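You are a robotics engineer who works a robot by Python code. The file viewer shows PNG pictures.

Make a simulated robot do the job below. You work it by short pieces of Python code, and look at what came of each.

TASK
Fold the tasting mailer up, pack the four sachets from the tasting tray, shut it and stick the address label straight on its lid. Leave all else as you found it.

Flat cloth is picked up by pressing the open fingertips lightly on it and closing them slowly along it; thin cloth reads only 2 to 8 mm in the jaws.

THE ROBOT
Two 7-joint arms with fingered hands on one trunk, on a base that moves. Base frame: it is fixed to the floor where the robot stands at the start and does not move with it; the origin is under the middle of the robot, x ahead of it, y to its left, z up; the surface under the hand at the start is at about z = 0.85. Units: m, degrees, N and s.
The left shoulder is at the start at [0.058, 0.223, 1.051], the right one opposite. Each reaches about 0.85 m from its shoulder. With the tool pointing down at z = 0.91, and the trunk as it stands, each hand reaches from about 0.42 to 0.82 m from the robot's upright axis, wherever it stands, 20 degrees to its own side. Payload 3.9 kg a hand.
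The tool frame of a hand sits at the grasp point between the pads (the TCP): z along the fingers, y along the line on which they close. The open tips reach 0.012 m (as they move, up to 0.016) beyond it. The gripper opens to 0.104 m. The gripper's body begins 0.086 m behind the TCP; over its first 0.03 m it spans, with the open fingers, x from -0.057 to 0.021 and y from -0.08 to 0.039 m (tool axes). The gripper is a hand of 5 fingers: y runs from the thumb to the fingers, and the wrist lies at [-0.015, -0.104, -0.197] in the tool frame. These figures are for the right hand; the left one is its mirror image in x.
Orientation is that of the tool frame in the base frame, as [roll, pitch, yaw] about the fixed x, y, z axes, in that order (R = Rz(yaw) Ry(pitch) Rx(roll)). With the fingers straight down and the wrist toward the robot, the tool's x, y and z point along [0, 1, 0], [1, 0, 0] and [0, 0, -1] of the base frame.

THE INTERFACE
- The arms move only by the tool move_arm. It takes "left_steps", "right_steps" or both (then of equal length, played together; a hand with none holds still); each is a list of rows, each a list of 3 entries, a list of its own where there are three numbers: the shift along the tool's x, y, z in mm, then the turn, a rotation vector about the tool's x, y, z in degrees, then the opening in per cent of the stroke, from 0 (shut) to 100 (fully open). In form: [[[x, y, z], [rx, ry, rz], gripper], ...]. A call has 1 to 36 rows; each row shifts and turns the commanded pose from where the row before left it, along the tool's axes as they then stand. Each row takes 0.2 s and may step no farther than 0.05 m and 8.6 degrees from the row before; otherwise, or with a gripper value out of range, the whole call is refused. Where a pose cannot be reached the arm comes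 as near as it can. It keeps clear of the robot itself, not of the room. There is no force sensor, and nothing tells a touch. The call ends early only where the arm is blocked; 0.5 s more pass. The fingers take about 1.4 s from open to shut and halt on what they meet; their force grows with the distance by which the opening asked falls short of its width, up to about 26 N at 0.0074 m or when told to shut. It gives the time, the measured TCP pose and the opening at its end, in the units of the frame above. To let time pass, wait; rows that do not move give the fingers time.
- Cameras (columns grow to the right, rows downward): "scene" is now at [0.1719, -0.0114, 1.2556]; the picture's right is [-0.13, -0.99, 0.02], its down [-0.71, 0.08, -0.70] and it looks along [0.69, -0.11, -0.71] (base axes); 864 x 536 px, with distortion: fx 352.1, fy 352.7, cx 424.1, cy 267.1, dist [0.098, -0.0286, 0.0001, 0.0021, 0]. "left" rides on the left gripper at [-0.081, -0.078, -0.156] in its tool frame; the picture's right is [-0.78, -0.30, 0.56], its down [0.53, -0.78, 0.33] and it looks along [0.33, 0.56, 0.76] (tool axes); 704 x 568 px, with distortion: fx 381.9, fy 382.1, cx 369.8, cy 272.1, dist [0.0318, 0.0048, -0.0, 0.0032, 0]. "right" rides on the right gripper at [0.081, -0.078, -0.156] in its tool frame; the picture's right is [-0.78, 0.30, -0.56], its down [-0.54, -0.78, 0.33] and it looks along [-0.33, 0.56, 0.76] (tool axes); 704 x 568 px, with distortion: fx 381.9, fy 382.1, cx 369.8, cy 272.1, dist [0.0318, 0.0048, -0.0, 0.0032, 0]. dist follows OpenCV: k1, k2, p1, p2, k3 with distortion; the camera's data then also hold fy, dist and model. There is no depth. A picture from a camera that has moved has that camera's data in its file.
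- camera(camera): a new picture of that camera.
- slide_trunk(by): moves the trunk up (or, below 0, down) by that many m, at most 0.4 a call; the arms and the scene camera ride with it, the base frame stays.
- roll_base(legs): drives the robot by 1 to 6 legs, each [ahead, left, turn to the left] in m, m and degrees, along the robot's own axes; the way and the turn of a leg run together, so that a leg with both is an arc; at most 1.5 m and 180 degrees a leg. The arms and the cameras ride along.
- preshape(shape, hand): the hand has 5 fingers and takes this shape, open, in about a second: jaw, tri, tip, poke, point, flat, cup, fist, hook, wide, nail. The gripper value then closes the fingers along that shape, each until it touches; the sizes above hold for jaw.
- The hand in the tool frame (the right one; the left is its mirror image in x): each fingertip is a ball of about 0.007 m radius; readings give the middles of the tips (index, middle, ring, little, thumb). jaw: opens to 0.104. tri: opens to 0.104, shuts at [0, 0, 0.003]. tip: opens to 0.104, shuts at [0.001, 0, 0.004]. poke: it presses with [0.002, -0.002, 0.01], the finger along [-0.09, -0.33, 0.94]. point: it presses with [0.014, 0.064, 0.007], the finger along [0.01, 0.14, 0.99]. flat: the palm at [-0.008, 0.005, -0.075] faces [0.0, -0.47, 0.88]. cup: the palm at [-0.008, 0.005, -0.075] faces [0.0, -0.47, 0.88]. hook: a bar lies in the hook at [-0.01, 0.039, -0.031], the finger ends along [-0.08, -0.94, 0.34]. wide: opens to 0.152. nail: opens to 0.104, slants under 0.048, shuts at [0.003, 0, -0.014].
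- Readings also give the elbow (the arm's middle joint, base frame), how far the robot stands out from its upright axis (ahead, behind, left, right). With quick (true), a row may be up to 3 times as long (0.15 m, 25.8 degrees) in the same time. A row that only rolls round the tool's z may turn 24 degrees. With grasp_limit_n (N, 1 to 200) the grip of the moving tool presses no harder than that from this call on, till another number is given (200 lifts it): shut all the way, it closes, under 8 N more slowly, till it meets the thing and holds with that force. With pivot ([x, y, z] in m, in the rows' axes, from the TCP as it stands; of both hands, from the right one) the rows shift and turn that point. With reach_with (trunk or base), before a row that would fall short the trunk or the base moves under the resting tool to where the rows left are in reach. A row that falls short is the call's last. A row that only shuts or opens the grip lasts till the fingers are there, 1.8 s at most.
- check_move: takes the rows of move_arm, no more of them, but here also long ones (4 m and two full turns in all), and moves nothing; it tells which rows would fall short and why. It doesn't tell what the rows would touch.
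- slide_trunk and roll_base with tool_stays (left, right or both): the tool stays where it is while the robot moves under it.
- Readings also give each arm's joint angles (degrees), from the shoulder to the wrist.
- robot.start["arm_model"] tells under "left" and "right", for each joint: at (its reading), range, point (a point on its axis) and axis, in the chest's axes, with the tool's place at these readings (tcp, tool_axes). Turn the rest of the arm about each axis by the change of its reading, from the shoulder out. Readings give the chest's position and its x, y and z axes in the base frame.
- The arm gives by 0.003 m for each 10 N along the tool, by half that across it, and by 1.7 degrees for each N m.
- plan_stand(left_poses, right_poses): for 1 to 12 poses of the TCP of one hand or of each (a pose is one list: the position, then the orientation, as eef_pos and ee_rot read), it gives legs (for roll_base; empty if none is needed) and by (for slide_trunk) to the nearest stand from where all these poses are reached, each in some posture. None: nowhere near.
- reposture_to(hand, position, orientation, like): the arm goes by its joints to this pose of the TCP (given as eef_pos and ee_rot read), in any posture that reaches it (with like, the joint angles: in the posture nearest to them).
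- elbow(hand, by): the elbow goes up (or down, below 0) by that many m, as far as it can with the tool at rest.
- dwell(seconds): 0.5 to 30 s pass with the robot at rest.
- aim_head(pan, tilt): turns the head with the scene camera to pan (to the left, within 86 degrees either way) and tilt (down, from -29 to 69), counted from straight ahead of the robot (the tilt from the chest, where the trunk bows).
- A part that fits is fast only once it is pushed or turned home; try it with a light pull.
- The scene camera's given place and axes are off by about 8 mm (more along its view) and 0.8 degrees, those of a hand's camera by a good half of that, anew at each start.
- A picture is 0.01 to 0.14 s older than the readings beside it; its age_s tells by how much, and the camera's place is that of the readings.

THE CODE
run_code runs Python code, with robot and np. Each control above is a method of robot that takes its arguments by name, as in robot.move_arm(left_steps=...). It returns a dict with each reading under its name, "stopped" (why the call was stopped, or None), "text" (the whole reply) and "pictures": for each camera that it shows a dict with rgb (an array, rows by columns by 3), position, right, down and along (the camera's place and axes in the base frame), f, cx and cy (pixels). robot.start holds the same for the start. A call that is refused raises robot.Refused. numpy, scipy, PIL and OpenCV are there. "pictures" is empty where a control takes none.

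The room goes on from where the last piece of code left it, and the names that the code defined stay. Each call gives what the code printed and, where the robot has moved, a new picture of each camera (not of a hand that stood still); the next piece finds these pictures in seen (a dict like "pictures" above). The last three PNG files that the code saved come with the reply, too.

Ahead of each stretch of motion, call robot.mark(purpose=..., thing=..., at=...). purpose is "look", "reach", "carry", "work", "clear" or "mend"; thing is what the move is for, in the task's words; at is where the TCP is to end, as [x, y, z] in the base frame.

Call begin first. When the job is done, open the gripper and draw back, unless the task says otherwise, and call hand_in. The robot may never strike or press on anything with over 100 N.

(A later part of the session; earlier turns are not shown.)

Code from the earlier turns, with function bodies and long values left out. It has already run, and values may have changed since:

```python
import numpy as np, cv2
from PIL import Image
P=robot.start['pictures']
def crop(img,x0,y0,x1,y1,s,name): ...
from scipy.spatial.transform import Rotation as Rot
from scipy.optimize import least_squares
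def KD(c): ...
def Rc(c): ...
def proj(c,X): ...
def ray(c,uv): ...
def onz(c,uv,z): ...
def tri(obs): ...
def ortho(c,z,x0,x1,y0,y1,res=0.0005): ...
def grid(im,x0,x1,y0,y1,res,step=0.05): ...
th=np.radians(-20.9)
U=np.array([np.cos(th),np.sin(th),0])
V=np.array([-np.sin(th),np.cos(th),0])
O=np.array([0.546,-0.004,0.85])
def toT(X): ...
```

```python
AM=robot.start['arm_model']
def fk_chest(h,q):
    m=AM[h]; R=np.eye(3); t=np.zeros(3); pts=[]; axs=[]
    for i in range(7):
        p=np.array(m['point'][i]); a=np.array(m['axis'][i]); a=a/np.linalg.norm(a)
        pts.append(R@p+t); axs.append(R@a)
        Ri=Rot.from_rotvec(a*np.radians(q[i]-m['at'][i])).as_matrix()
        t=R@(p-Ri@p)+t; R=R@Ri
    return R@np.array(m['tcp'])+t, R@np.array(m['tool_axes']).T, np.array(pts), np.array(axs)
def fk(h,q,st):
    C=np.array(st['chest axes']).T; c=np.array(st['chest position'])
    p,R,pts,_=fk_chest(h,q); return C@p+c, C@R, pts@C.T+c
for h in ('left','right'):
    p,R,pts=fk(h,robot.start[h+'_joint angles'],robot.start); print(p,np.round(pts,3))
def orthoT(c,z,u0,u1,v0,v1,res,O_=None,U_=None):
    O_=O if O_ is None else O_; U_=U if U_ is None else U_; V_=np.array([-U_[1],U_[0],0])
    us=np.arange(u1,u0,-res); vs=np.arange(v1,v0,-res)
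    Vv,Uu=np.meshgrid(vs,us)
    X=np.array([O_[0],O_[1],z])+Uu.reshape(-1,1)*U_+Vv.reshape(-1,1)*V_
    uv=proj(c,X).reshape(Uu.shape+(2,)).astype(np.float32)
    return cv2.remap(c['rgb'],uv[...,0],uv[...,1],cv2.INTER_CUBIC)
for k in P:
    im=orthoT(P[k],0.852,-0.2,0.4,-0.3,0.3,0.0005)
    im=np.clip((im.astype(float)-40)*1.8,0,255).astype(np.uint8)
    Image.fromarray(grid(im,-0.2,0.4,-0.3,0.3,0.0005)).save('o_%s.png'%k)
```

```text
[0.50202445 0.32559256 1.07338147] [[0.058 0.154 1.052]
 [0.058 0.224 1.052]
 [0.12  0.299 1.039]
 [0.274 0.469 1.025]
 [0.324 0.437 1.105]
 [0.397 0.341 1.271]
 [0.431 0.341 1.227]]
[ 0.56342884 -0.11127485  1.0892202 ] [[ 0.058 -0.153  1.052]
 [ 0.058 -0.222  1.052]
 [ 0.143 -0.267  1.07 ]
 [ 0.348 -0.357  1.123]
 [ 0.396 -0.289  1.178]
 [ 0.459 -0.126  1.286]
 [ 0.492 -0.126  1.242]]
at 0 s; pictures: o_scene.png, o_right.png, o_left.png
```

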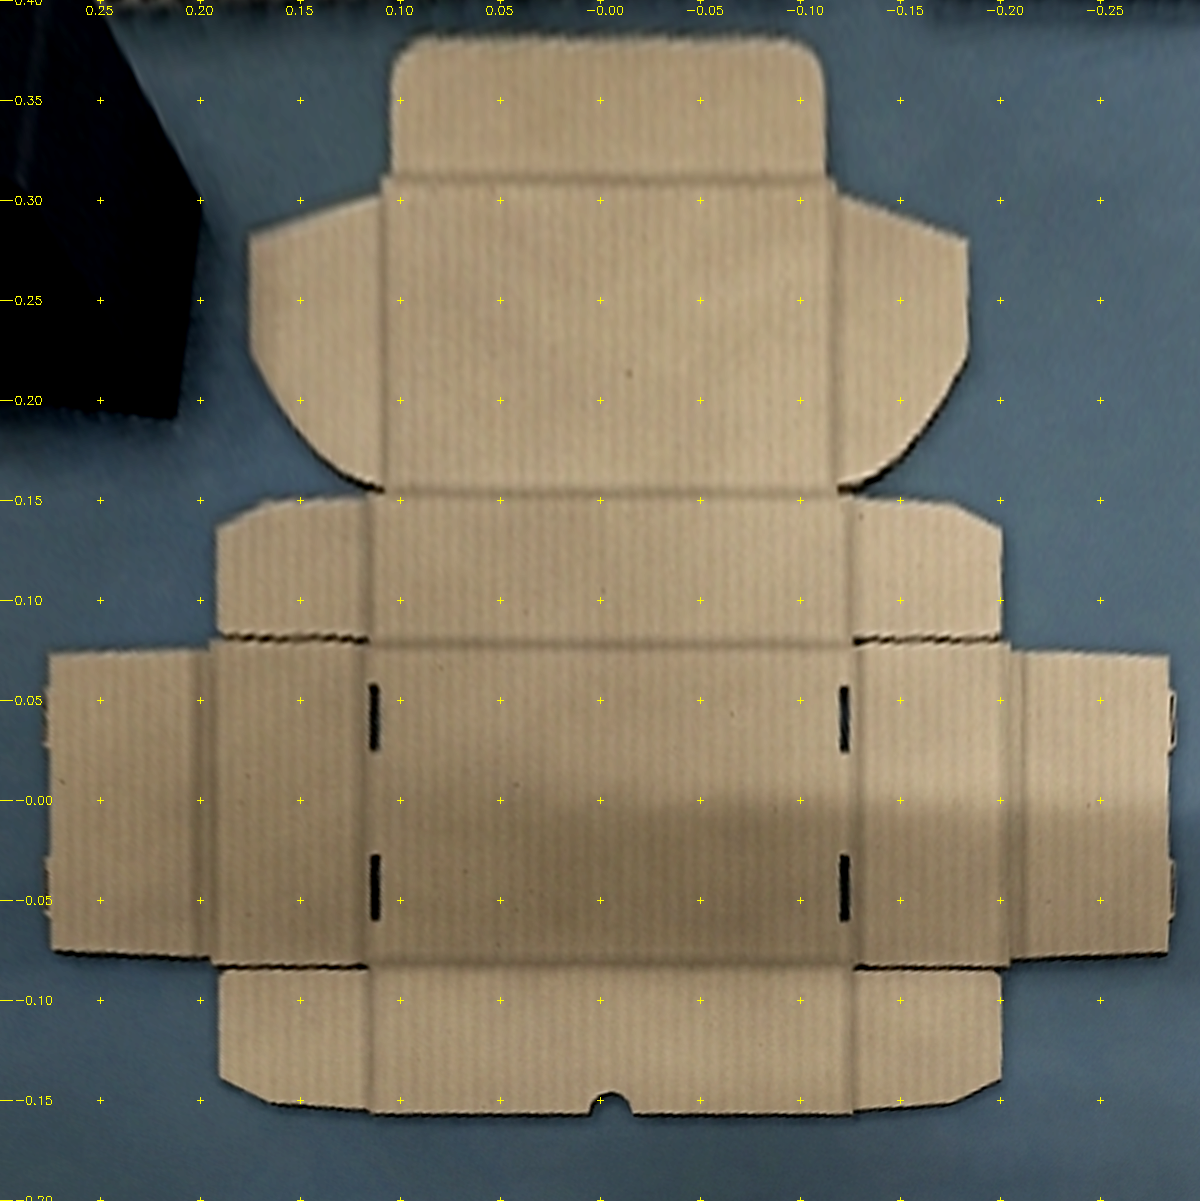

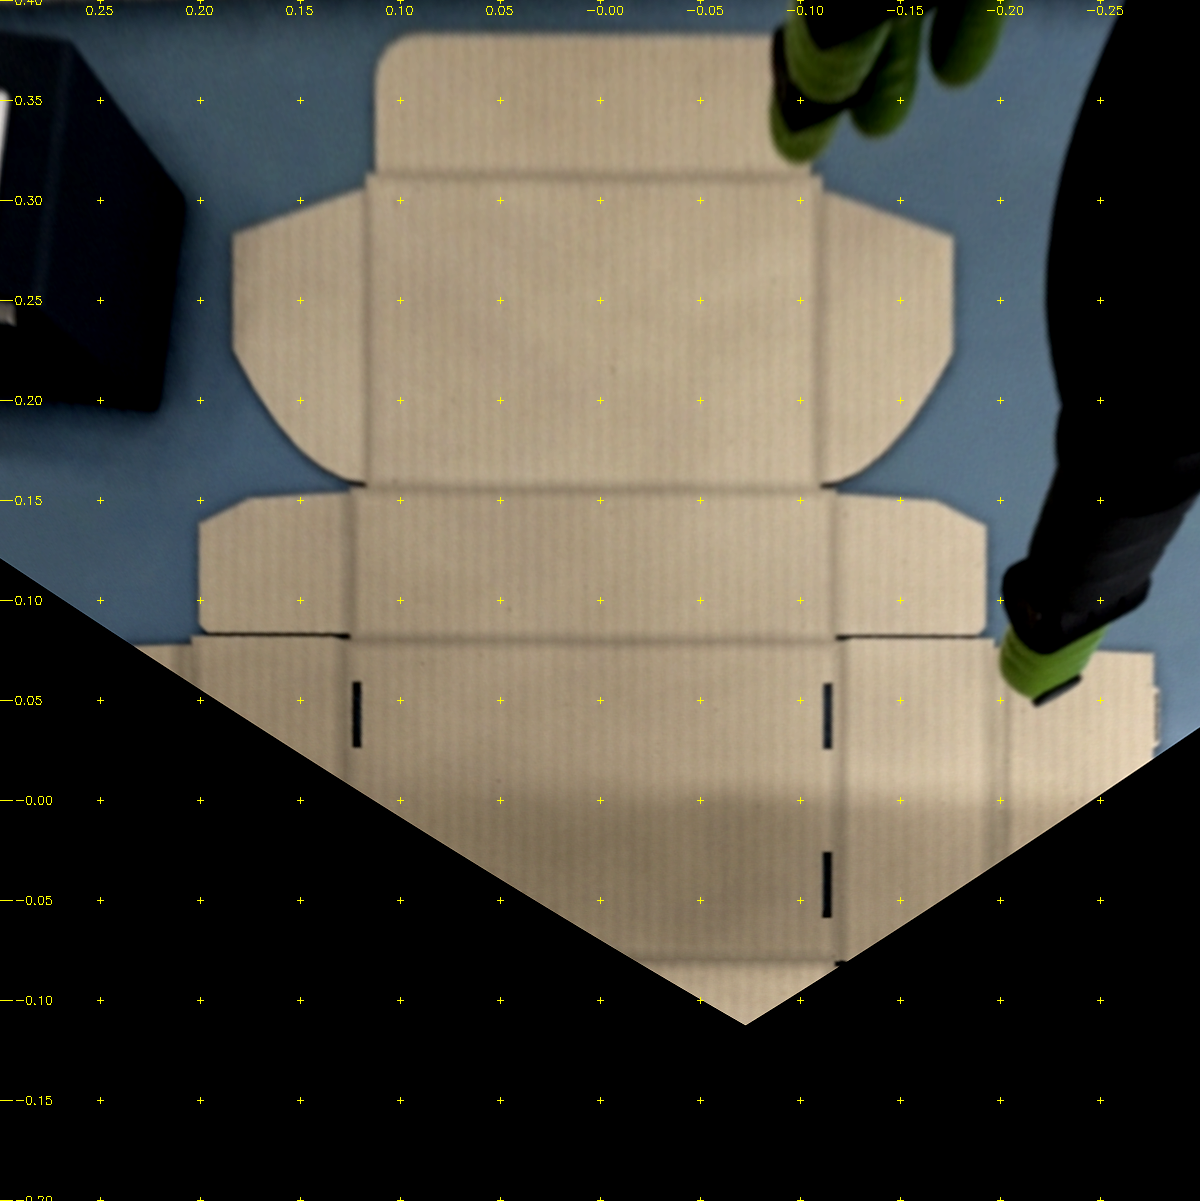

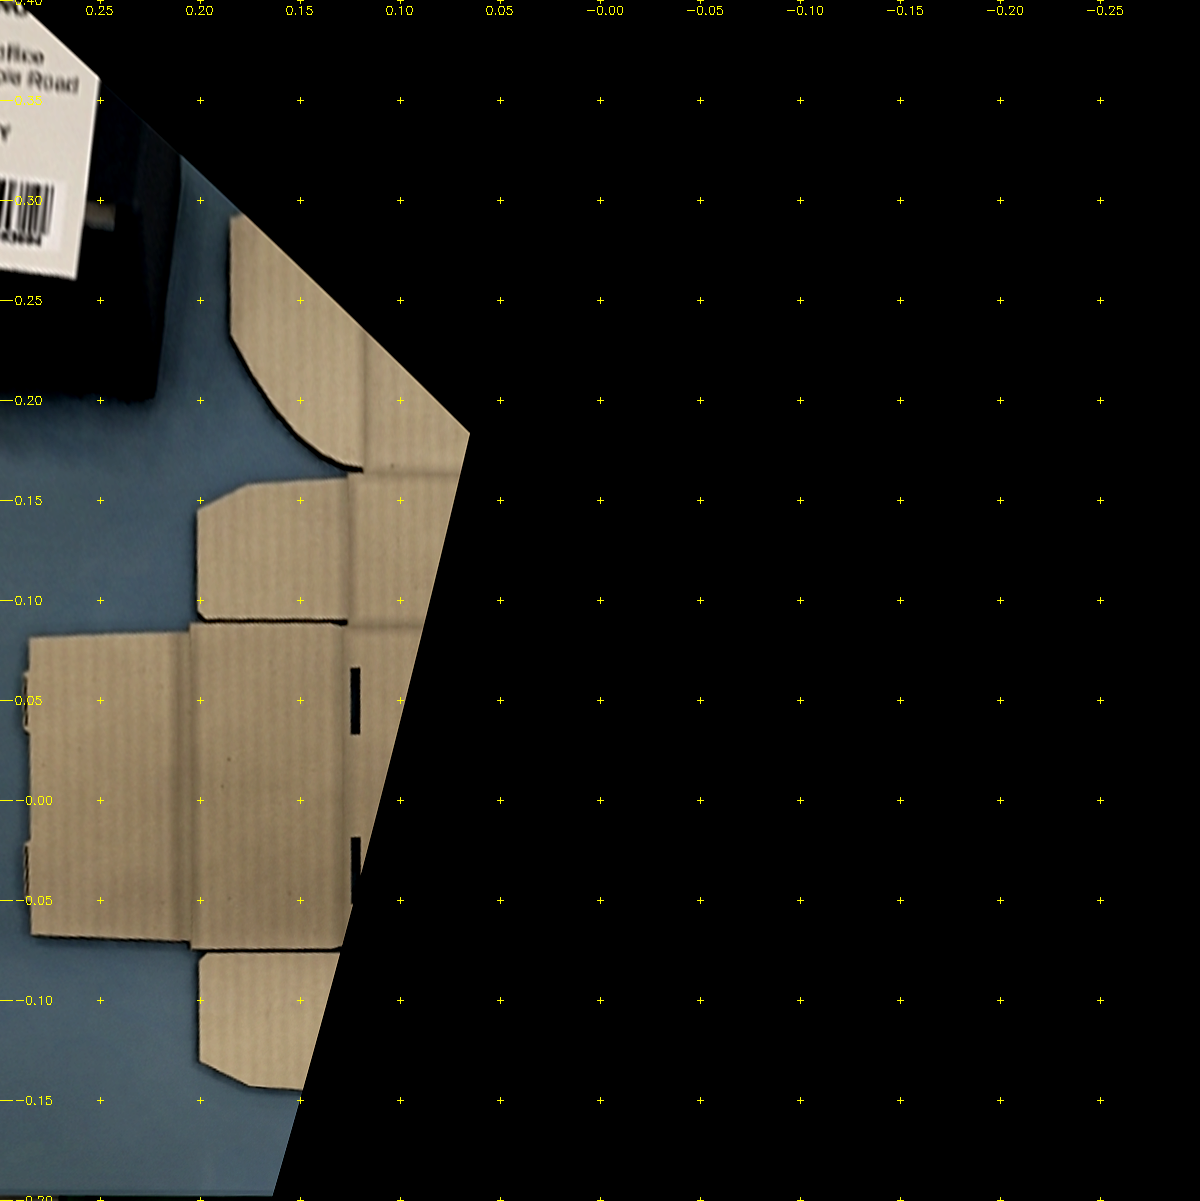

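```python
LOG=[]   # pictures with the readings they were taken at
def keep(pics,st,tag):
    for k,c in pics.items(): LOG.append(dict(name=k,cam=c,st=st,tag=tag))
keep(P,robot.start,'start')
robot.mark(purpose="reach",thing="tasting mailer",at=[0.55,0.09,1.22])
r=robot.roll_base(legs=[[-0.04,0.005,-20.6]]); print(r['text']); keep(r['pictures'],r,'turned')
r=robot.slide_trunk(by=0.15); print(r['text'])
ST=r
```

```text
time_s: 1.9
left_eef_pos: [0.5488, 0.1402, 1.0707]
left_ee_rot: [-179.9, 0.2, 69.5]
left_gripper_width: 0.1037
left_shape: jaw
left_fingertips: [[-0.0051, 0.0578, 0.0031], [0.011, 0.0593, 0.0046], [0.028, 0.0601, -0.0005], [0.0432, 0.0572, -0.0188], [-0.0005, -0.0595, 0.0019]]
left_joint angles: [87.9, 50.2, -27.3, 103.8, 64.5, -115.3, 31.3]
left_elbow: [0.3818, 0.3537, 1.022]
right_eef_pos: [0.4534, -0.2908, 1.0873]
right_ee_rot: [-179.9, 0.1, 69.4]
right_gripper_width: 0.1035
right_shape: jaw
right_fingertips: [[0.0063, 0.0578, 0.0023], [-0.0116, 0.0588, 0.0042], [-0.0277, 0.0593, -0.0006], [-0.0436, 0.057, -0.0193], [-0.0004, -0.0584, 0.0018]]
right_joint angles: [111.8, 27.3, -63.2, 89.8, -112.7, 103.7, -125.5]
right_elbow: [0.1653, -0.4448, 1.1247]
trunk travel left (down, up): [-0.175, 0.216]
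robot x, y, heading: [-0.0412, 0.0076, -20.6]
stands out: [0.642, 0.423, 0.55, 0.434]
chest position: [-0.0185, 0.0046, 1.057]
chest axes: [[0.9229, -0.3461, -0.1686], [0.351, 0.9364, -0.0008], [0.1582, -0.0584, 0.9857]]
head pan, tilt: [-7.5, 35.7]
time_s: 4.3
left_eef_pos: [0.5495, 0.1389, 1.2191]
left_ee_rot: [-179.6, 0.2, 69.5]
left_gripper_width: 0.1037
left_shape: jaw
left_fingertips: [[-0.0051, 0.0578, 0.0031], [0.011, 0.0593, 0.0046], [0.028, 0.0601, -0.0005], [0.0432, 0.0572, -0.0188], [-0.0005, -0.0595, 0.0019]]
left_joint angles: [77.5, 44.0, -25.9, 96.1, 56.0, -113.5, 25.0]
left_elbow: [0.3554, 0.3398, 1.174]
right_eef_pos: [0.4535, -0.2916, 1.2355]
right_ee_rot: [-179.6, 0.4, 69.5]
right_gripper_width: 0.1035
right_shape: jaw
right_fingertips: [[0.0063, 0.0578, 0.0023], [-0.0116, 0.0588, 0.0042], [-0.0277, 0.0593, -0.0006], [-0.0436, 0.057, -0.0193], [-0.0004, -0.0584, 0.0018]]
right_joint angles: [108.4, 26.4, -75.5, 80.5, -108.1, 92.6, -128.6]
right_elbow: [0.1179, -0.4208, 1.3064]
trunk travel left (down, up): [-0.325, 0.066]
robot x, y, heading: [-0.0413, 0.0076, -20.5]
stands out: [0.643, 0.35, 0.524, 0.425]
chest position: [-0.0581, 0.0196, 1.2131]
chest axes: [[0.9362, -0.3509, -0.0186], [0.351, 0.9364, -0.0009], [0.0178, -0.0057, 0.9998]]
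head pan, tilt: [-7.5, 35.7]
at 4 s; pictures: scene, right, left
```

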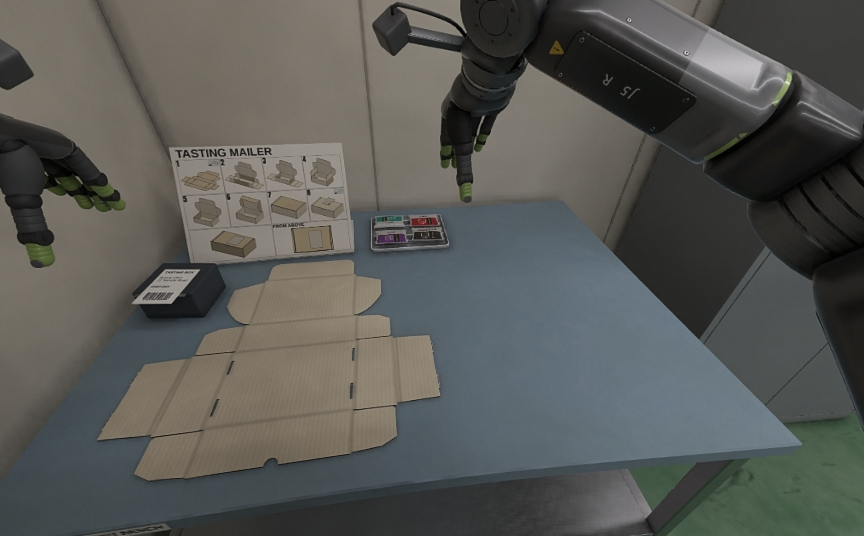

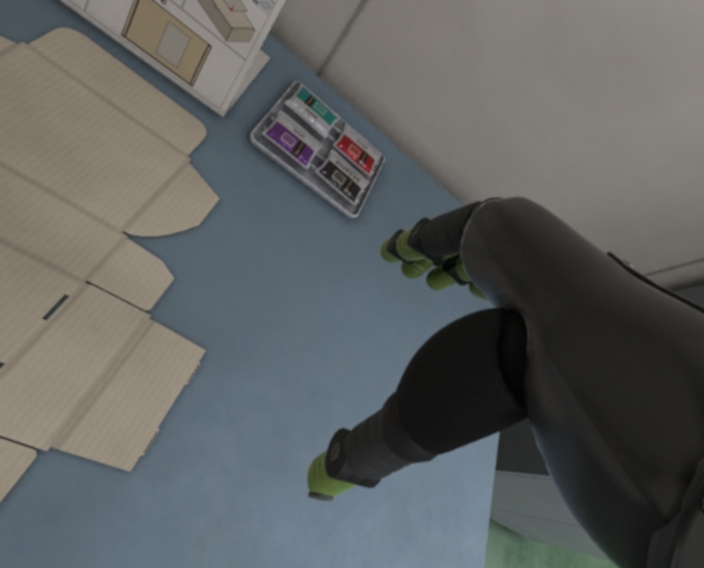

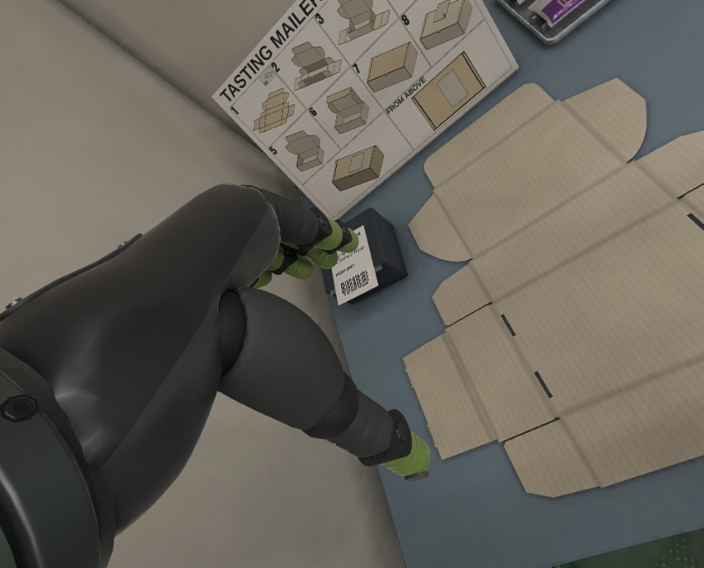

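```python
keep(seen,ST,'raised')
print([(l['name'],l['tag']) for l in LOG])
from scipy.ndimage import map_coordinates, gaussian_filter
CORR={k:np.zeros(6) for k in ('scene','left','right')}
def cc(c,name,corr=None):
    k=CORR[name] if corr is None else corr
    M=Rc(c); d=dict(c)
    d['position']=np.array(c['position'])+M.T@k[:3]
    M2=Rot.from_rotvec(k[3:]).as_matrix()@M
    d['right'],d['down'],d['along']=M2; return d
DIM=dict(fw=0.155,ear=0.197,inn=0.281,so=0.081,si0=0.078,si1=0.075,dust=0.180,tk=0.383,tw=0.109,d0=0.305,d1=0.283,e0=0.153,e1=0.150)
def edges(D):
    E=[]
    for s in (1,-1):
        E+= [((-D['fw'],s*0.02),(-D['fw'],s*0.115),(-1,0)),
             ((-0.09,s*D['ear']),(-0.133,s*D['ear']),(0,s)),
             ((0.09,s*D['ear']),(0.133,s*D['ear']),(0,s)),
             ((-0.02,s*D['inn']),(0.02,s*D['inn']),(0,s)),
             ((-0.07,s*D['inn']),(-0.062,s*D['inn']),(0,s)),((0.07,s*D['inn']),(0.062,s*D['inn']),(0,s)),
             ((D['si0'],s*0.212),(D['si1'],s*0.276),(1,0)),((-D['si0'],s*0.212),(-D['si1'],s*0.276),(-1,0)),
             ((0.23,s*D['dust']),(0.278,s*D['dust']),(0,s)),
             ((D['tk'],0.0),(D['tk'],s*0.085),(1,0)),
             ((0.32,s*D['tw']),(0.36,s*D['tw']),(0,s)),
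             ((-D['e0'],s*0.127),(-D['e1'],s*0.168),(-1,0))]
    pts=[];nr=[]
    for a,b,n in E:
        for t in np.linspace(0,1,6): pts.append(np.array(a)*(1-t)+np.array(b)*t); nr.append(n)
    return np.array(pts),np.array(nr,float)
def b2w(pose,p):
    p=np.atleast_2d(p); c,s=np.cos(pose[3]),np.sin(pose[3])
    z=p[:,2] if p.shape[1]>2 else 0
    return np.c_[pose[0]+c*p[:,0]-s*p[:,1],pose[1]+s*p[:,0]+c*p[:,1],pose[2]+z+0*p[:,0]]
def findedges(c,pose,D,rng=0.012,sel=None):
    pts,nr=edges(D); img=c['rgb'].astype(float); f=img[...,0]-img[...,2]; out=[]
    ts=np.linspace(-rng,rng,int(rng*2/0.0002)+1)
    for i,(p,n) in enumerate(zip(pts,nr)):
        if sel is not None and not sel(p): continue
        tn=np.array([-n[1],n[0]]); prof=0;pr=0;ok=True
        for o in (-0.002,0,0.002):
            uv=proj(c,b2w(pose,p+o*tn+ts[:,None]*n))
            if uv.min()<2 or uv[:,0].max()>img.shape[1]-3 or uv[:,1].max()>img.shape[0]-3: ok=False;break
            prof=prof+map_coordinates(f,uv.T[::-1],order=1)/3; pr=pr+map_coordinates(img[...,0],uv.T[::-1],order=1)/3
        if not ok: continue
        a,b=prof[:8].mean(),prof[-8:].mean()
        if a<12 or b>-6 or pr[:8].mean()<70 or pr[-8:].mean()<40: continue
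        g=-np.gradient(gaussian_filter(pr,3)); j=np.argmax(g)
        if j<4 or j>len(ts)-5: continue
        w=np.clip(g-0.5*g[j],0,None)*(abs(np.arange(len(g))-j)<12); t=(w*ts).sum()/w.sum()
        out.append((i,proj(c,b2w(pose,p+t*n))[0]))
    return out
POSE=np.array([0.546,-0.004,0.852,th])
keys=list(DIM)
def runBA(views,POSE,DIM,rng):
    obs=[findedges(cc(l['cam'],l['name']),POSE,DIM,rng) for l in views]
    x0=np.r_[POSE,[DIM[k] for k in keys],CORR['scene'],CORR['left'],CORR['right']]
    def unpack(x):
        n=4+len(keys); return x[:4],dict(zip(keys,x[4:n])),dict(scene=x[n:n+6],left=x[n+6:n+12],right=x[n+12:n+18])
    def res(x,per=False):
        pose,D,C=unpack(x); pts,nr=edges(D); R=[]
        for l,o in zip(views,obs):
            if not o: continue
            c=cc(l['cam'],l['name'],C[l['name']]); idx=[i for i,_ in o]; uv=np.array([u for _,u in o])
            X=onz(c,uv,pose[2]); d=X-b2w(pose,pts[idx]); n=b2w([0,0,0,pose[3]],nr[idx])
            R.append((d*n).sum(1)/0.0015)
        if per: return [(len(r),round(float(np.std(r)*1.5),2)) for r in R]
        R.append(C['scene']/np.r_[0.006,0.006,0.01,[0.012]*3])
        for k in ('left','right'): R.append(C[k]/np.r_[0.003,0.003,0.005,[0.007]*3])
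        return np.concatenate(R)
    s=least_squares(res,x0,loss='soft_l1',x_scale=0.01)
    cov=np.linalg.inv(s.jac.T@s.jac); print(res(s.x,True),'sd z',np.sqrt(cov[2,2]))
    return unpack(s.x)
views=[l for l in LOG if l['tag'] in('start','raised')]
for rng in (0.016,0.008,0.006):
    POSE,DIM,CORR=runBA(views,POSE,DIM,rng)
print(POSE,np.degrees(POSE[3])); print({k:round(v,4) for k,v in DIM.items()}); print({k:np.round(v,4) for k,v in CORR.items()})
crop(seen['left']['rgb'],200,0,530,230,4,'a.png')
crop(seen['right']['rgb'],230,60,410,230,6,'b.png')
```

```text
[('scene', 'start'), ('right', 'start'), ('left', 'start'), ('scene', 'raised'), ('right', 'raised'), ('left', 'raised')]
Traceback (most recent call last):
  File "code6", line 75, in <module>
    POSE,DIM,CORR=runBA(views,POSE,DIM,rng)
                  ~~~~~^^^^^^^^^^^^^^^^^^^^
  File "code6", line 71, in runBA
    cov=np.linalg.inv(s.jac.T@s.jac); print(res(s.x,True),'sd z',np.sqrt(cov[2,2]))
numpy.linalg.LinAlgError: Singular matrix
at 4 s; pictures: none, as the robot has not moved
```

```python
DIM.pop('d0');DIM.pop('d1'); keys=list(DIM)
for rng in (0.016,0.008,0.006):
    POSE,DIM,CORR=runBA(views,POSE,DIM,rng)
print(POSE,np.degrees(POSE[3])); print({k:round(v,4) for k,v in DIM.items()}); print({k:np.round(v,4) for k,v in CORR.items()})
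crop(seen['left']['rgb'],200,0,530,230,4,'a.png')
crop(seen['right']['rgb'],230,60,410,230,6,'b.png')
```

```text
Traceback (most recent call last):
  File "code7", line 4, in <module>
    POSE,DIM,CORR=runBA(views,POSE,DIM,rng)
                  ~~~~~^^^^^^^^^^^^^^^^^^^^
  File "code6", line 71, in runBA
    cov=np.linalg.inv(s.jac.T@s.jac); print(res(s.x,True),'sd z',np.sqrt(cov[2,2]))
numpy.linalg.LinAlgError: Singular matrix
at 4 s; pictures: none, as the robot has not moved
```

```python
POSE=np.array([0.546,-0.004,0.852,th])
for l in views:
    c=l['cam']; print(l['name'],l['tag'],len(findedges(c,POSE,DIM,0.016)))
    for p in ([0,0.22],[0,0.31],[0,-0.31],[0.2,0]):
        uv=proj(c,b2w(POSE,p))[0].astype(int)
        if 0<uv[0]<700 and 0<uv[1]<530: print('  ',p,c['rgb'][uv[1],uv[0]])
```

```text
scene start 142
   [0, 0.22] [115 105  90]
   [0, 0.31] [72 81 87]
   [0, -0.31] [ 88 100 111]
   [0.2, 0] [135 124 108]
right start 46
   [0.2, 0] [138 130 115]
left start 47
   [0, 0.22] [115 104  89]
   [0, 0.31] [76 86 92]
scene raised 137
   [0, 0.22] [125 114  98]
   [0, 0.31] [71 80 86]
   [0, -0.31] [ 88 100 109]
   [0.2, 0] [130 119 103]
right raised 67
   [0, -0.31] [ 94 109 121]
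   [0.2, 0] [129 120 107]
left raised 86
   [0, 0.22] [138 125 108]
   [0, 0.31] [80 91 96]
   [0.2, 0] [145 132 112]
at 4 s; pictures: none, as the robot has not moved
```

```python
DIM.pop('so'); keys=list(DIM)
for rng in (0.016,0.008,0.006):
    POSE,DIM,CORR=runBA(views,POSE,DIM,rng)
print(POSE,np.degrees(POSE[3])); print({k:round(v,4) for k,v in DIM.items()}); print({k:np.round(v,4) for k,v in CORR.items()})
crop(seen['left']['rgb'],200,0,530,230,4,'a.png')
crop(seen['right']['rgb'],230,60,410,230,6,'b.png')
```

```text
[(142, 0.4), (46, 1.65), (47, 0.52), (137, 0.51), (67, 0.32), (86, 1.11)] sd z 0.002937767901588879
[(144, 0.27), (49, 0.41), (50, 0.1), (144, 0.47), (69, 0.33), (89, 0.25)] sd z 0.002942382348393481
[(137, 0.26), (50, 0.4), (50, 0.1), (134, 0.38), (69, 0.33), (89, 0.24)] sd z 0.0029951731865574924
[ 5.43961005e-01  2.07215458e-04  8.56245591e-01 -3.65177170e-01] -20.92311060658917
{'fw': np.float64(0.1538), 'ear': np.float64(0.1946), 'inn': np.float64(0.2777), 'si0': np.float64(0.0759), 'si1': np.float64(0.0733), 'dust': np.float64(0.1779), 'tk': np.float64(0.3778), 'tw': np.float64(0.1074), 'e0': np.float64(0.1514), 'e1': np.float64(0.1484)}
{'scene': array([-0.0102, -0.0053, -0.0003,  0.0041, -0.0029,  0.0008]), 'left': array([-0.0025,  0.0055, -0.0028,  0.0019, -0.0128, -0.0024]), 'right': array([ 0.0007,  0.0014, -0.001 ,  0.0003,  0.0054,  0.0001])}
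at 4 s; pictures: a.png, b.png
```

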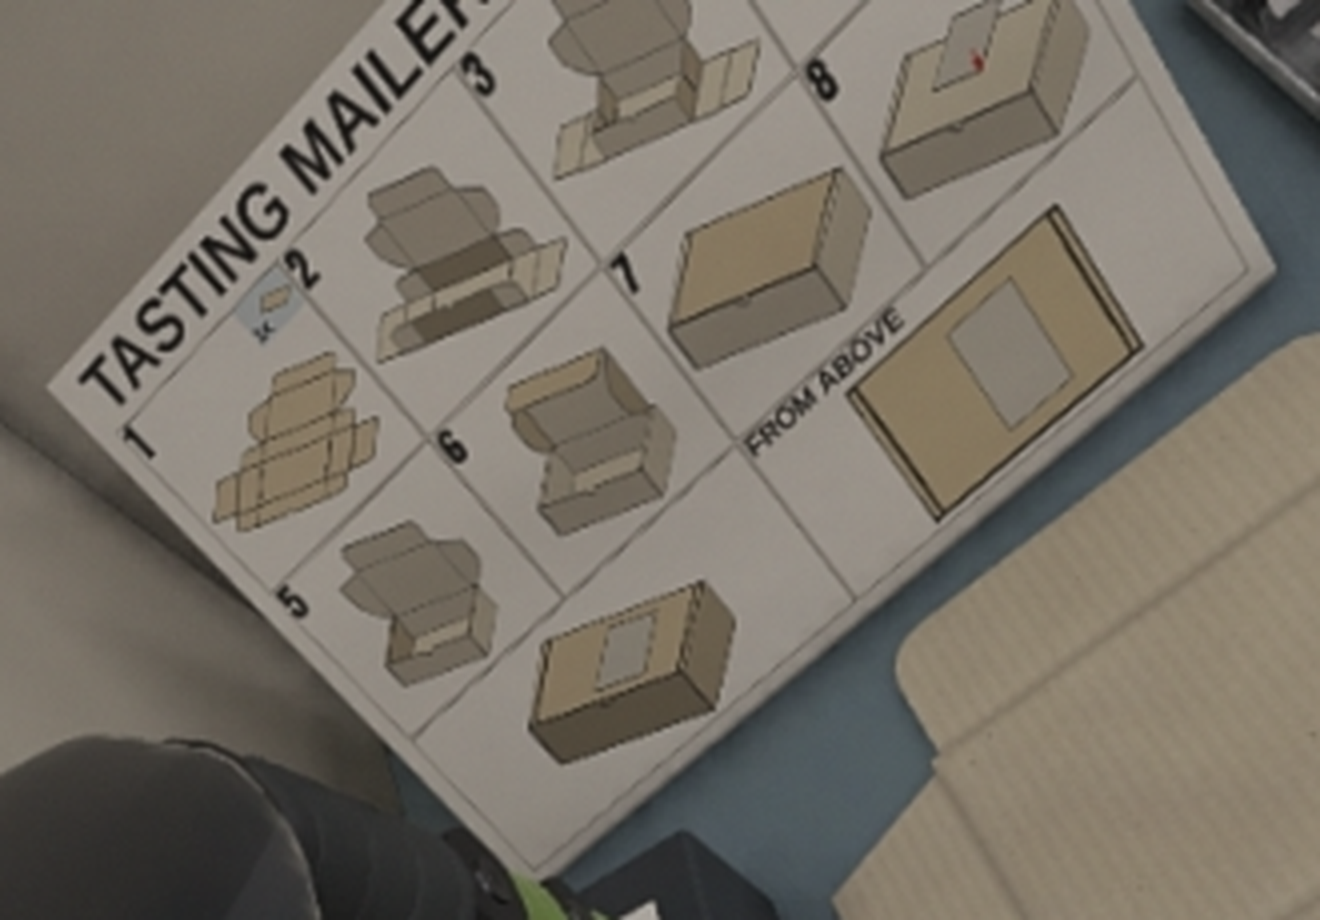

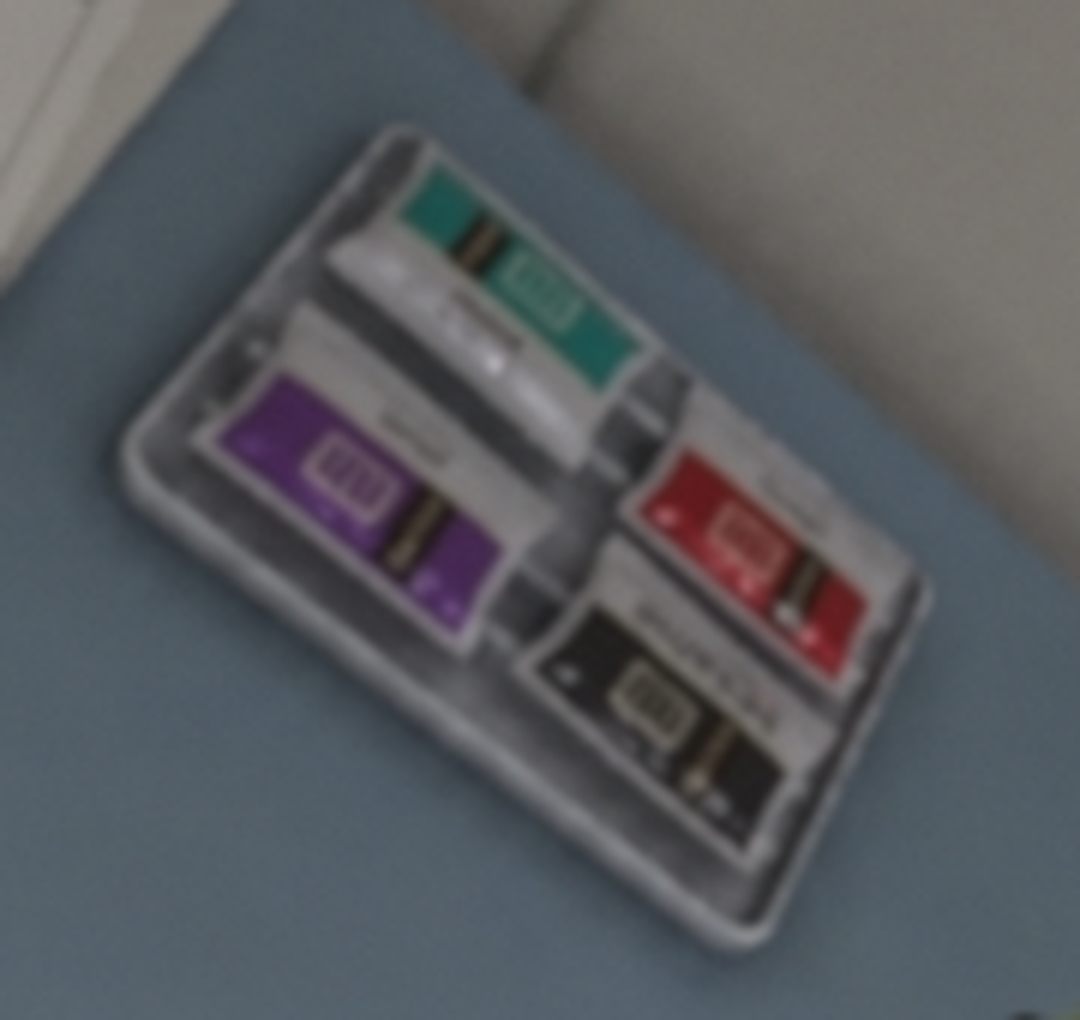

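```python
th=POSE[3]; U=np.array([np.cos(th),np.sin(th),0]); V=np.array([-np.sin(th),np.cos(th),0]); Z=np.array([0,0,1.])
O=np.array([0.544,0.0002,0.853]); RT=np.c_[U,V,Z]
def W(p): return O+np.asarray(p,float)@RT.T
def T(p): return (np.asarray(p,float)-O)@RT
RD=np.array([[0,1,0],[1,0,0],[0,0,-1.]]).T
def rz(a): return Rot.from_euler('z',a,degrees=True).as_matrix()
def rx(a): return Rot.from_euler('x',a,degrees=True).as_matrix()
def ry(a): return Rot.from_euler('y',a,degrees=True).as_matrix()
def ori(yaw=0,pitch=0,roll=0): return rz(yaw)@RD@rx(-pitch)@ry(roll)   # in bench frame
def meas(h,st=None):
    st=ST if st is None else st
    return T(st[h+'_eef_pos']), RT.T@Rot.from_euler('xyz',st[h+'_ee_rot'],degrees=True).as_matrix()
def tips(h,st=None):
    st=ST if st is None else st
    p,R=meas(h,st); return p+np.array(st[h+'_fingertips'])@R.T
CMD={h:[*meas(h),100.] for h in('left','right')}
def sync(h): CMD[h][0],CMD[h][1]=meas(h)
def interp(a,b,t):
    w=Rot.from_matrix(a[1].T@b[1]).as_rotvec()
    return [a[0]*(1-t)+b[0]*t, a[1]@Rot.from_rotvec(w*t).as_matrix(), a[2]*(1-t)+b[2]*t]
def nrows(a,b,dp=0.04,da=8.0):
    return max(1,int(np.ceil(max(np.linalg.norm(b[0]-a[0])/dp,np.degrees(Rot.from_matrix(a[1].T@b[1]).magnitude())/da)-1e-9)))
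def path(h,wps,dp=0.04,da=8.0,start=None):
    cur=list(CMD[h] if start is None else start); out=[]
    for w in wps:
        b=[np.array(w[0],float) if w[0] is not None else cur[0], w[1] if w[1] is not None else cur[1], w[2] if len(w)>2 and w[2] is not None else cur[2]]
        n=max(nrows(cur,b,dp,da), w[3] if len(w)>3 else 1)
        out+=[interp(cur,b,(i+1)/n) for i in range(n)]; cur=b
    return out
def torows(h,poses,start=None):
    cur=CMD[h] if start is None else start; rows=[]
    for b in poses:
        d=cur[1].T@(b[0]-cur[0])*1000; w=np.degrees(Rot.from_matrix(cur[1].T@b[1]).as_rotvec())
        rows.append([[round(float(x),3) for x in d],[round(float(x),4) for x in w],float(np.clip(round(b[2],2),0,100))]); cur=b
    return rows
def report():
    for h in('left','right'):
        p,R=meas(h); e=np.degrees(Rot.from_matrix(CMD[h][1].T@R).as_rotvec())
        print(h,ST[h+'_shape'],'p',np.round(p,4),'err mm',np.round((p-CMD[h][0])*1000,1),'rot',np.round(e,1),'w',ST[h+'_gripper_width'],'elbow',np.round(T(ST[h+'_elbow']),2),'q',ST[h+'_joint angles'])
        print('   tips tool',np.round(np.array(ST[h+'_fingertips'])*1000,1).tolist())
        print('   tips bench',np.round(tips(h)*1000,1).tolist())
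PICS={}
def go(L=None,R=None,tag='',quiet=False,**kw):
    global ST
    n=max(len(L or []),len(R or [])); seq={}
    for h,p in(('left',L),('right',R)):
        if p: seq[h]=list(p)+[p[-1]]*(n-len(p))
    for i in range(0,n,36):
        a={h+'_steps':torows(h,s[i:i+36]) for h,s in seq.items()}
        r=robot.move_arm(**a,**kw); ST=r
        for h,s in seq.items(): CMD[h]=list(s[i:i+36][-1])
        if r['pictures']: PICS.update(r['pictures'])
        if r['stopped'] or 'short' in r['text']:
            print('STOPPED',r['stopped']); print(r['text'][:900]); break
    if not quiet: print('t',ST['time_s']); report()
    return ST
def chk(L=None,R=None):
    a={h+'_steps':torows(h,p[:36]) for h,p in(('left',L),('right',R)) if p}
    if len(a)==2:
        n=max(len(v) for v in a.values())
        for k,v in a.items(): v+= [[[0,0,0],[0,0,0],v[-1][2]]]*(n-len(v))
    r=robot.check_move(**a); print(r['text'] if isinstance(r,dict) and 'text' in r else r)
def mark(purpose,thing,p): robot.mark(purpose=purpose,thing=thing,at=[round(float(x),4) for x in W(p)])
report()
L=path('left',[([0.015,0.05,0.12],ori(-55),100),([0.015,0.05,0.04],ori(-55),100)])
R=path('right',[([-0.12,-0.25,0.16],ori(10),45)])
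chk(L,R)
```

```text
left jaw p [-0.0444  0.1315  0.3661] err mm [0. 0. 0.] rot [0. 0. 0.] w 0.1037 elbow [-0.3   0.25  0.32] q [77.5, 44.0, -25.9, 96.1, 56.0, -113.5, 25.0]
   tips tool [[-5.1, 57.8, 3.1], [11.0, 59.3, 4.6], [28.0, 60.1, -0.5], [43.2, 57.2, -18.8], [-0.5, -59.5, 1.9]]
   tips bench [[13.4, 126.8, 362.6], [14.8, 142.9, 361.0], [15.5, 160.0, 366.1], [12.6, 175.2, 384.3], [-103.9, 130.6, 364.6]]
right jaw p [ 0.0197 -0.3049  0.3825] err mm [0. 0. 0.] rot [0. 0. 0.] w 0.1035 elbow [-0.25 -0.55  0.45] q [108.4, 26.4, -75.5, 80.5, -108.1, 92.6, -128.6]
   tips tool [[6.3, 57.8, 2.3], [-11.6, 58.8, 4.2], [-27.7, 59.3, -0.6], [-43.6, 57.0, -19.3], [-0.4, -58.4, 1.8]]
   tips bench [[77.4, -298.2, 379.8], [78.5, -316.1, 378.0], [79.2, -332.1, 382.9], [77.1, -347.9, 401.7], [-38.7, -305.7, 381.1]]
every row is in reach
left fingertips at the last pose, as now bent (base frame): [[0.584, -0.016, 0.893], [0.601, -0.013, 0.892], [0.618, -0.01, 0.896], [0.631, -0.003, 0.915], [0.562, 0.099, 0.894]]
right fingertips at the last pose, as now bent (base frame): [[0.401, -0.195, 1.012], [0.399, -0.212, 1.011], [0.395, -0.229, 1.015], [0.39, -0.243, 1.034], [0.285, -0.179, 1.013]]
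at 4 s; pictures: scene
```

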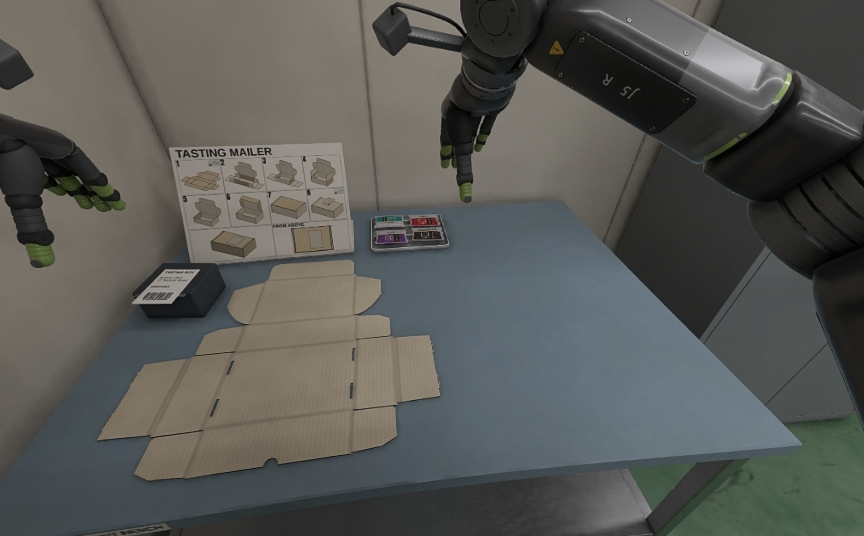

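```python
mark("reach","tasting mailer",[0.015,0.05,0.04])
ST=robot.preshape(shape='nail',hand='right'); print(ST['right_fingertips'],ST['right_gripper_width'])
L=path('left',[([0.015,0.05,0.12],ori(-55),100),([0.015,0.05,0.04],ori(-55),100)])
R=path('right',[([-0.12,-0.27,0.13],ori(15),40,len(L))])
go(L,R)
```

```text
[[0.0, 0.0577, 0.0019], [-0.0096, -0.003, -0.0434], [-0.0244, -0.0079, -0.0502], [-0.0372, -0.0094, -0.0547], [-0.0004, -0.0584, 0.0018]] 0.0977
t 8.3
left jaw p [0.0166 0.0506 0.0433] err mm [1.6 0.6 3.3] rot [-0.1  0.2  0.1] w 0.1037 elbow [-0.32  0.22  0.19] q [49.5, 37.3, -36.6, 74.3, 74.6, -72.3, -39.3]
   tips tool [[-5.1, 57.8, 3.1], [11.0, 59.3, 4.6], [28.0, 60.1, -0.5], [43.2, 57.2, -18.8], [-0.5, -59.5, 1.9]]
   tips bench [[45.6, 0.3, 40.3], [59.6, 8.3, 38.8], [74.0, 17.3, 44.0], [84.7, 28.4, 62.4], [-17.8, 99.1, 41.3]]
right nail p [-0.1195 -0.2678  0.1325] err mm [0.5 2.2 2.5] rot [-0.3  0.4 -0.1] w 0.0406 elbow [-0.27 -0.61  0.32] q [83.6, 39.3, -87.2, 124.1, -131.2, 79.1, -107.0]
   tips tool [[1.0, 26.4, -13.0], [-9.2, -2.9, -46.3], [-24.4, -7.1, -54.9], [-35.8, -8.3, -62.6], [0.8, -29.3, -14.5]]
   tips bench [[-94.3, -260.1, 145.6], [-120.1, -277.9, 178.7], [-120.2, -293.7, 187.2], [-118.4, -305.1, 194.8], [-148.1, -274.8, 146.9]]
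at 8 s; pictures: scene, right, left
```

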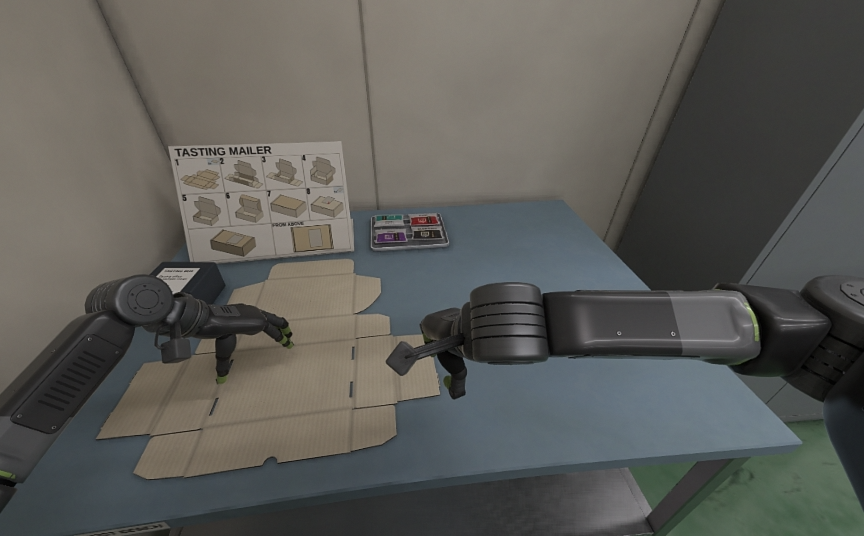

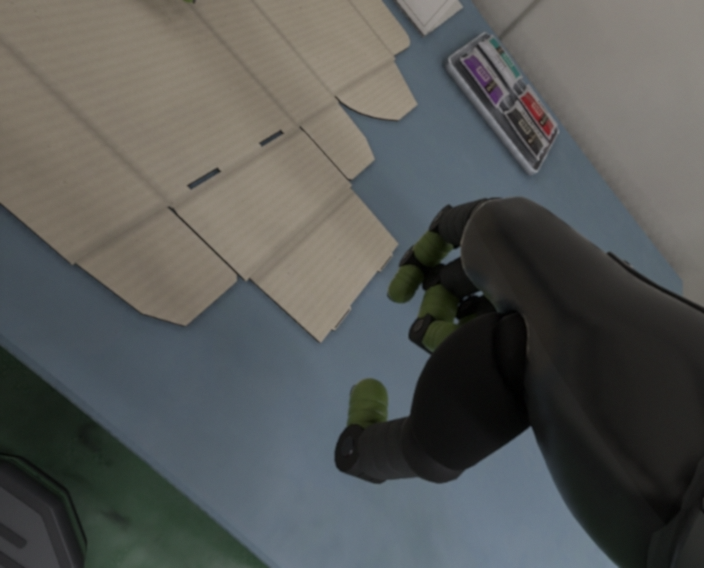

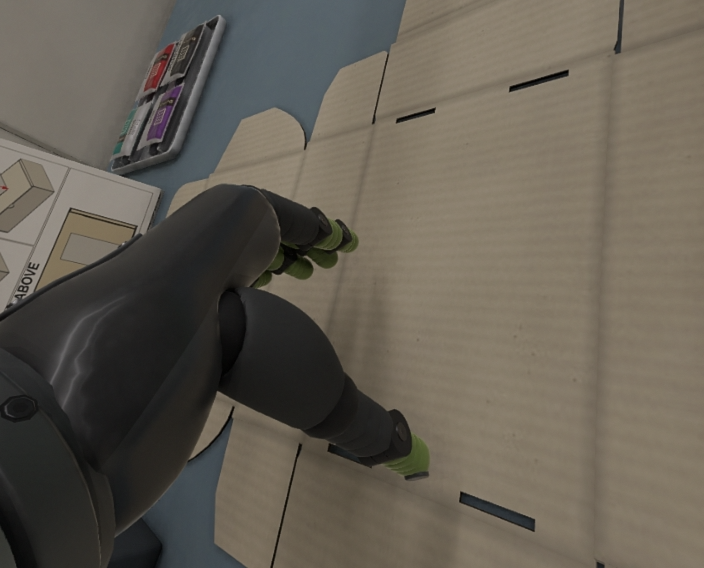

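```python
keep(seen,ST,'near')
views=[l for l in LOG if l['tag'] in('start','raised','near')]
for rng in (0.008,0.006):
    POSE,DIM,CORR=runBA(views,POSE,DIM,rng)
print(POSE,np.degrees(POSE[3])); print({k:round(float(v),4) for k,v in DIM.items()}); print({k:np.round(v,4) for k,v in CORR.items()})
def drawtips(name,pics=None,st=None,hands=('left','right'),s=3,box=None,fn='a.png',extra=None):
    pics=seen if pics is None else pics
    c=cc(pics[name],name); im=c['rgb']; H,Wd=im.shape[:2]
    x0,y0,x1,y1=box or (0,0,Wd,H)
    big=np.array(Image.fromarray(im[y0:y1,x0:x1]).resize(((x1-x0)*s,(y1-y0)*s),Image.LANCZOS))
    big=np.clip(255*(big/255.)**0.7,0,255).astype(np.uint8)
    for h in hands:
        for t in W(tips(h,st)):
            uv=proj(c,t)[0]; r=0.007/np.dot(t-c['position'],c['along'])*c['f']
            if uv[0]>-1000: cv2.circle(big,(int((uv[0]-x0+.5)*s),int((uv[1]-y0+.5)*s)),int(abs(r)*s),(255,0,0),1)
    if extra:
        for poly,col in extra:
            pp=np.concatenate([np.linspace(a,b,8) for a,b in zip(poly[:-1],poly[1:])]) if len(poly)>1 else np.array(poly)
            uv=proj(c,W(pp)); q=(uv-[x0,y0]+.5)*s
            if len(q)==1: cv2.drawMarker(big,tuple(q[0].astype(int).tolist()),col,0,10,1)
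            for a,b,ua,ub in zip(q[:-1],q[1:],uv[:-1],uv[1:]):
                if ua[0]>-5000 and ub[0]>-5000: cv2.line(big,tuple(a.astype(int).tolist()),tuple(b.astype(int).tolist()),col,1)
    Image.fromarray(big).save(fn)
drawtips('right',box=(280,180,560,520),s=4,fn='a.png')
drawtips('left',box=(240,170,460,500),s=4,fn='b.png')
drawtips('scene',box=(70,260,560,420),s=3,fn='c.png')
```

```text
[(144, 0.27), (49, 0.89), (50, 0.16), (144, 0.45), (69, 0.46), (89, 0.23), (129, 0.79), (65, 0.24), (20, 1.59)] sd z 0.0025451377446014385
[(138, 0.26), (50, 0.81), (50, 0.14), (132, 0.29), (69, 0.46), (89, 0.26), (119, 0.5), (65, 0.22), (22, 1.29)] sd z 0.0026424242979941523
[ 0.54630909  0.0055303   0.85359722 -0.35294681] -20.222362524648073
{'fw': 0.1539, 'ear': 0.1948, 'inn': 0.278, 'si0': 0.076, 'si1': 0.0733, 'dust': 0.1779, 'tk': 0.3772, 'tw': 0.1074, 'e0': 0.1515, 'e1': 0.1486}
{'scene': array([-0.0103, -0.0055,  0.0029,  0.0047,  0.0072,  0.0084]), 'left': array([-0.0026,  0.0085, -0.0001,  0.0088, -0.0059,  0.0045]), 'right': array([-0.0032, -0.0037,  0.0014, -0.0051,  0.0109,  0.011 ])}
at 8 s; pictures: a.png, b.png, c.png
```

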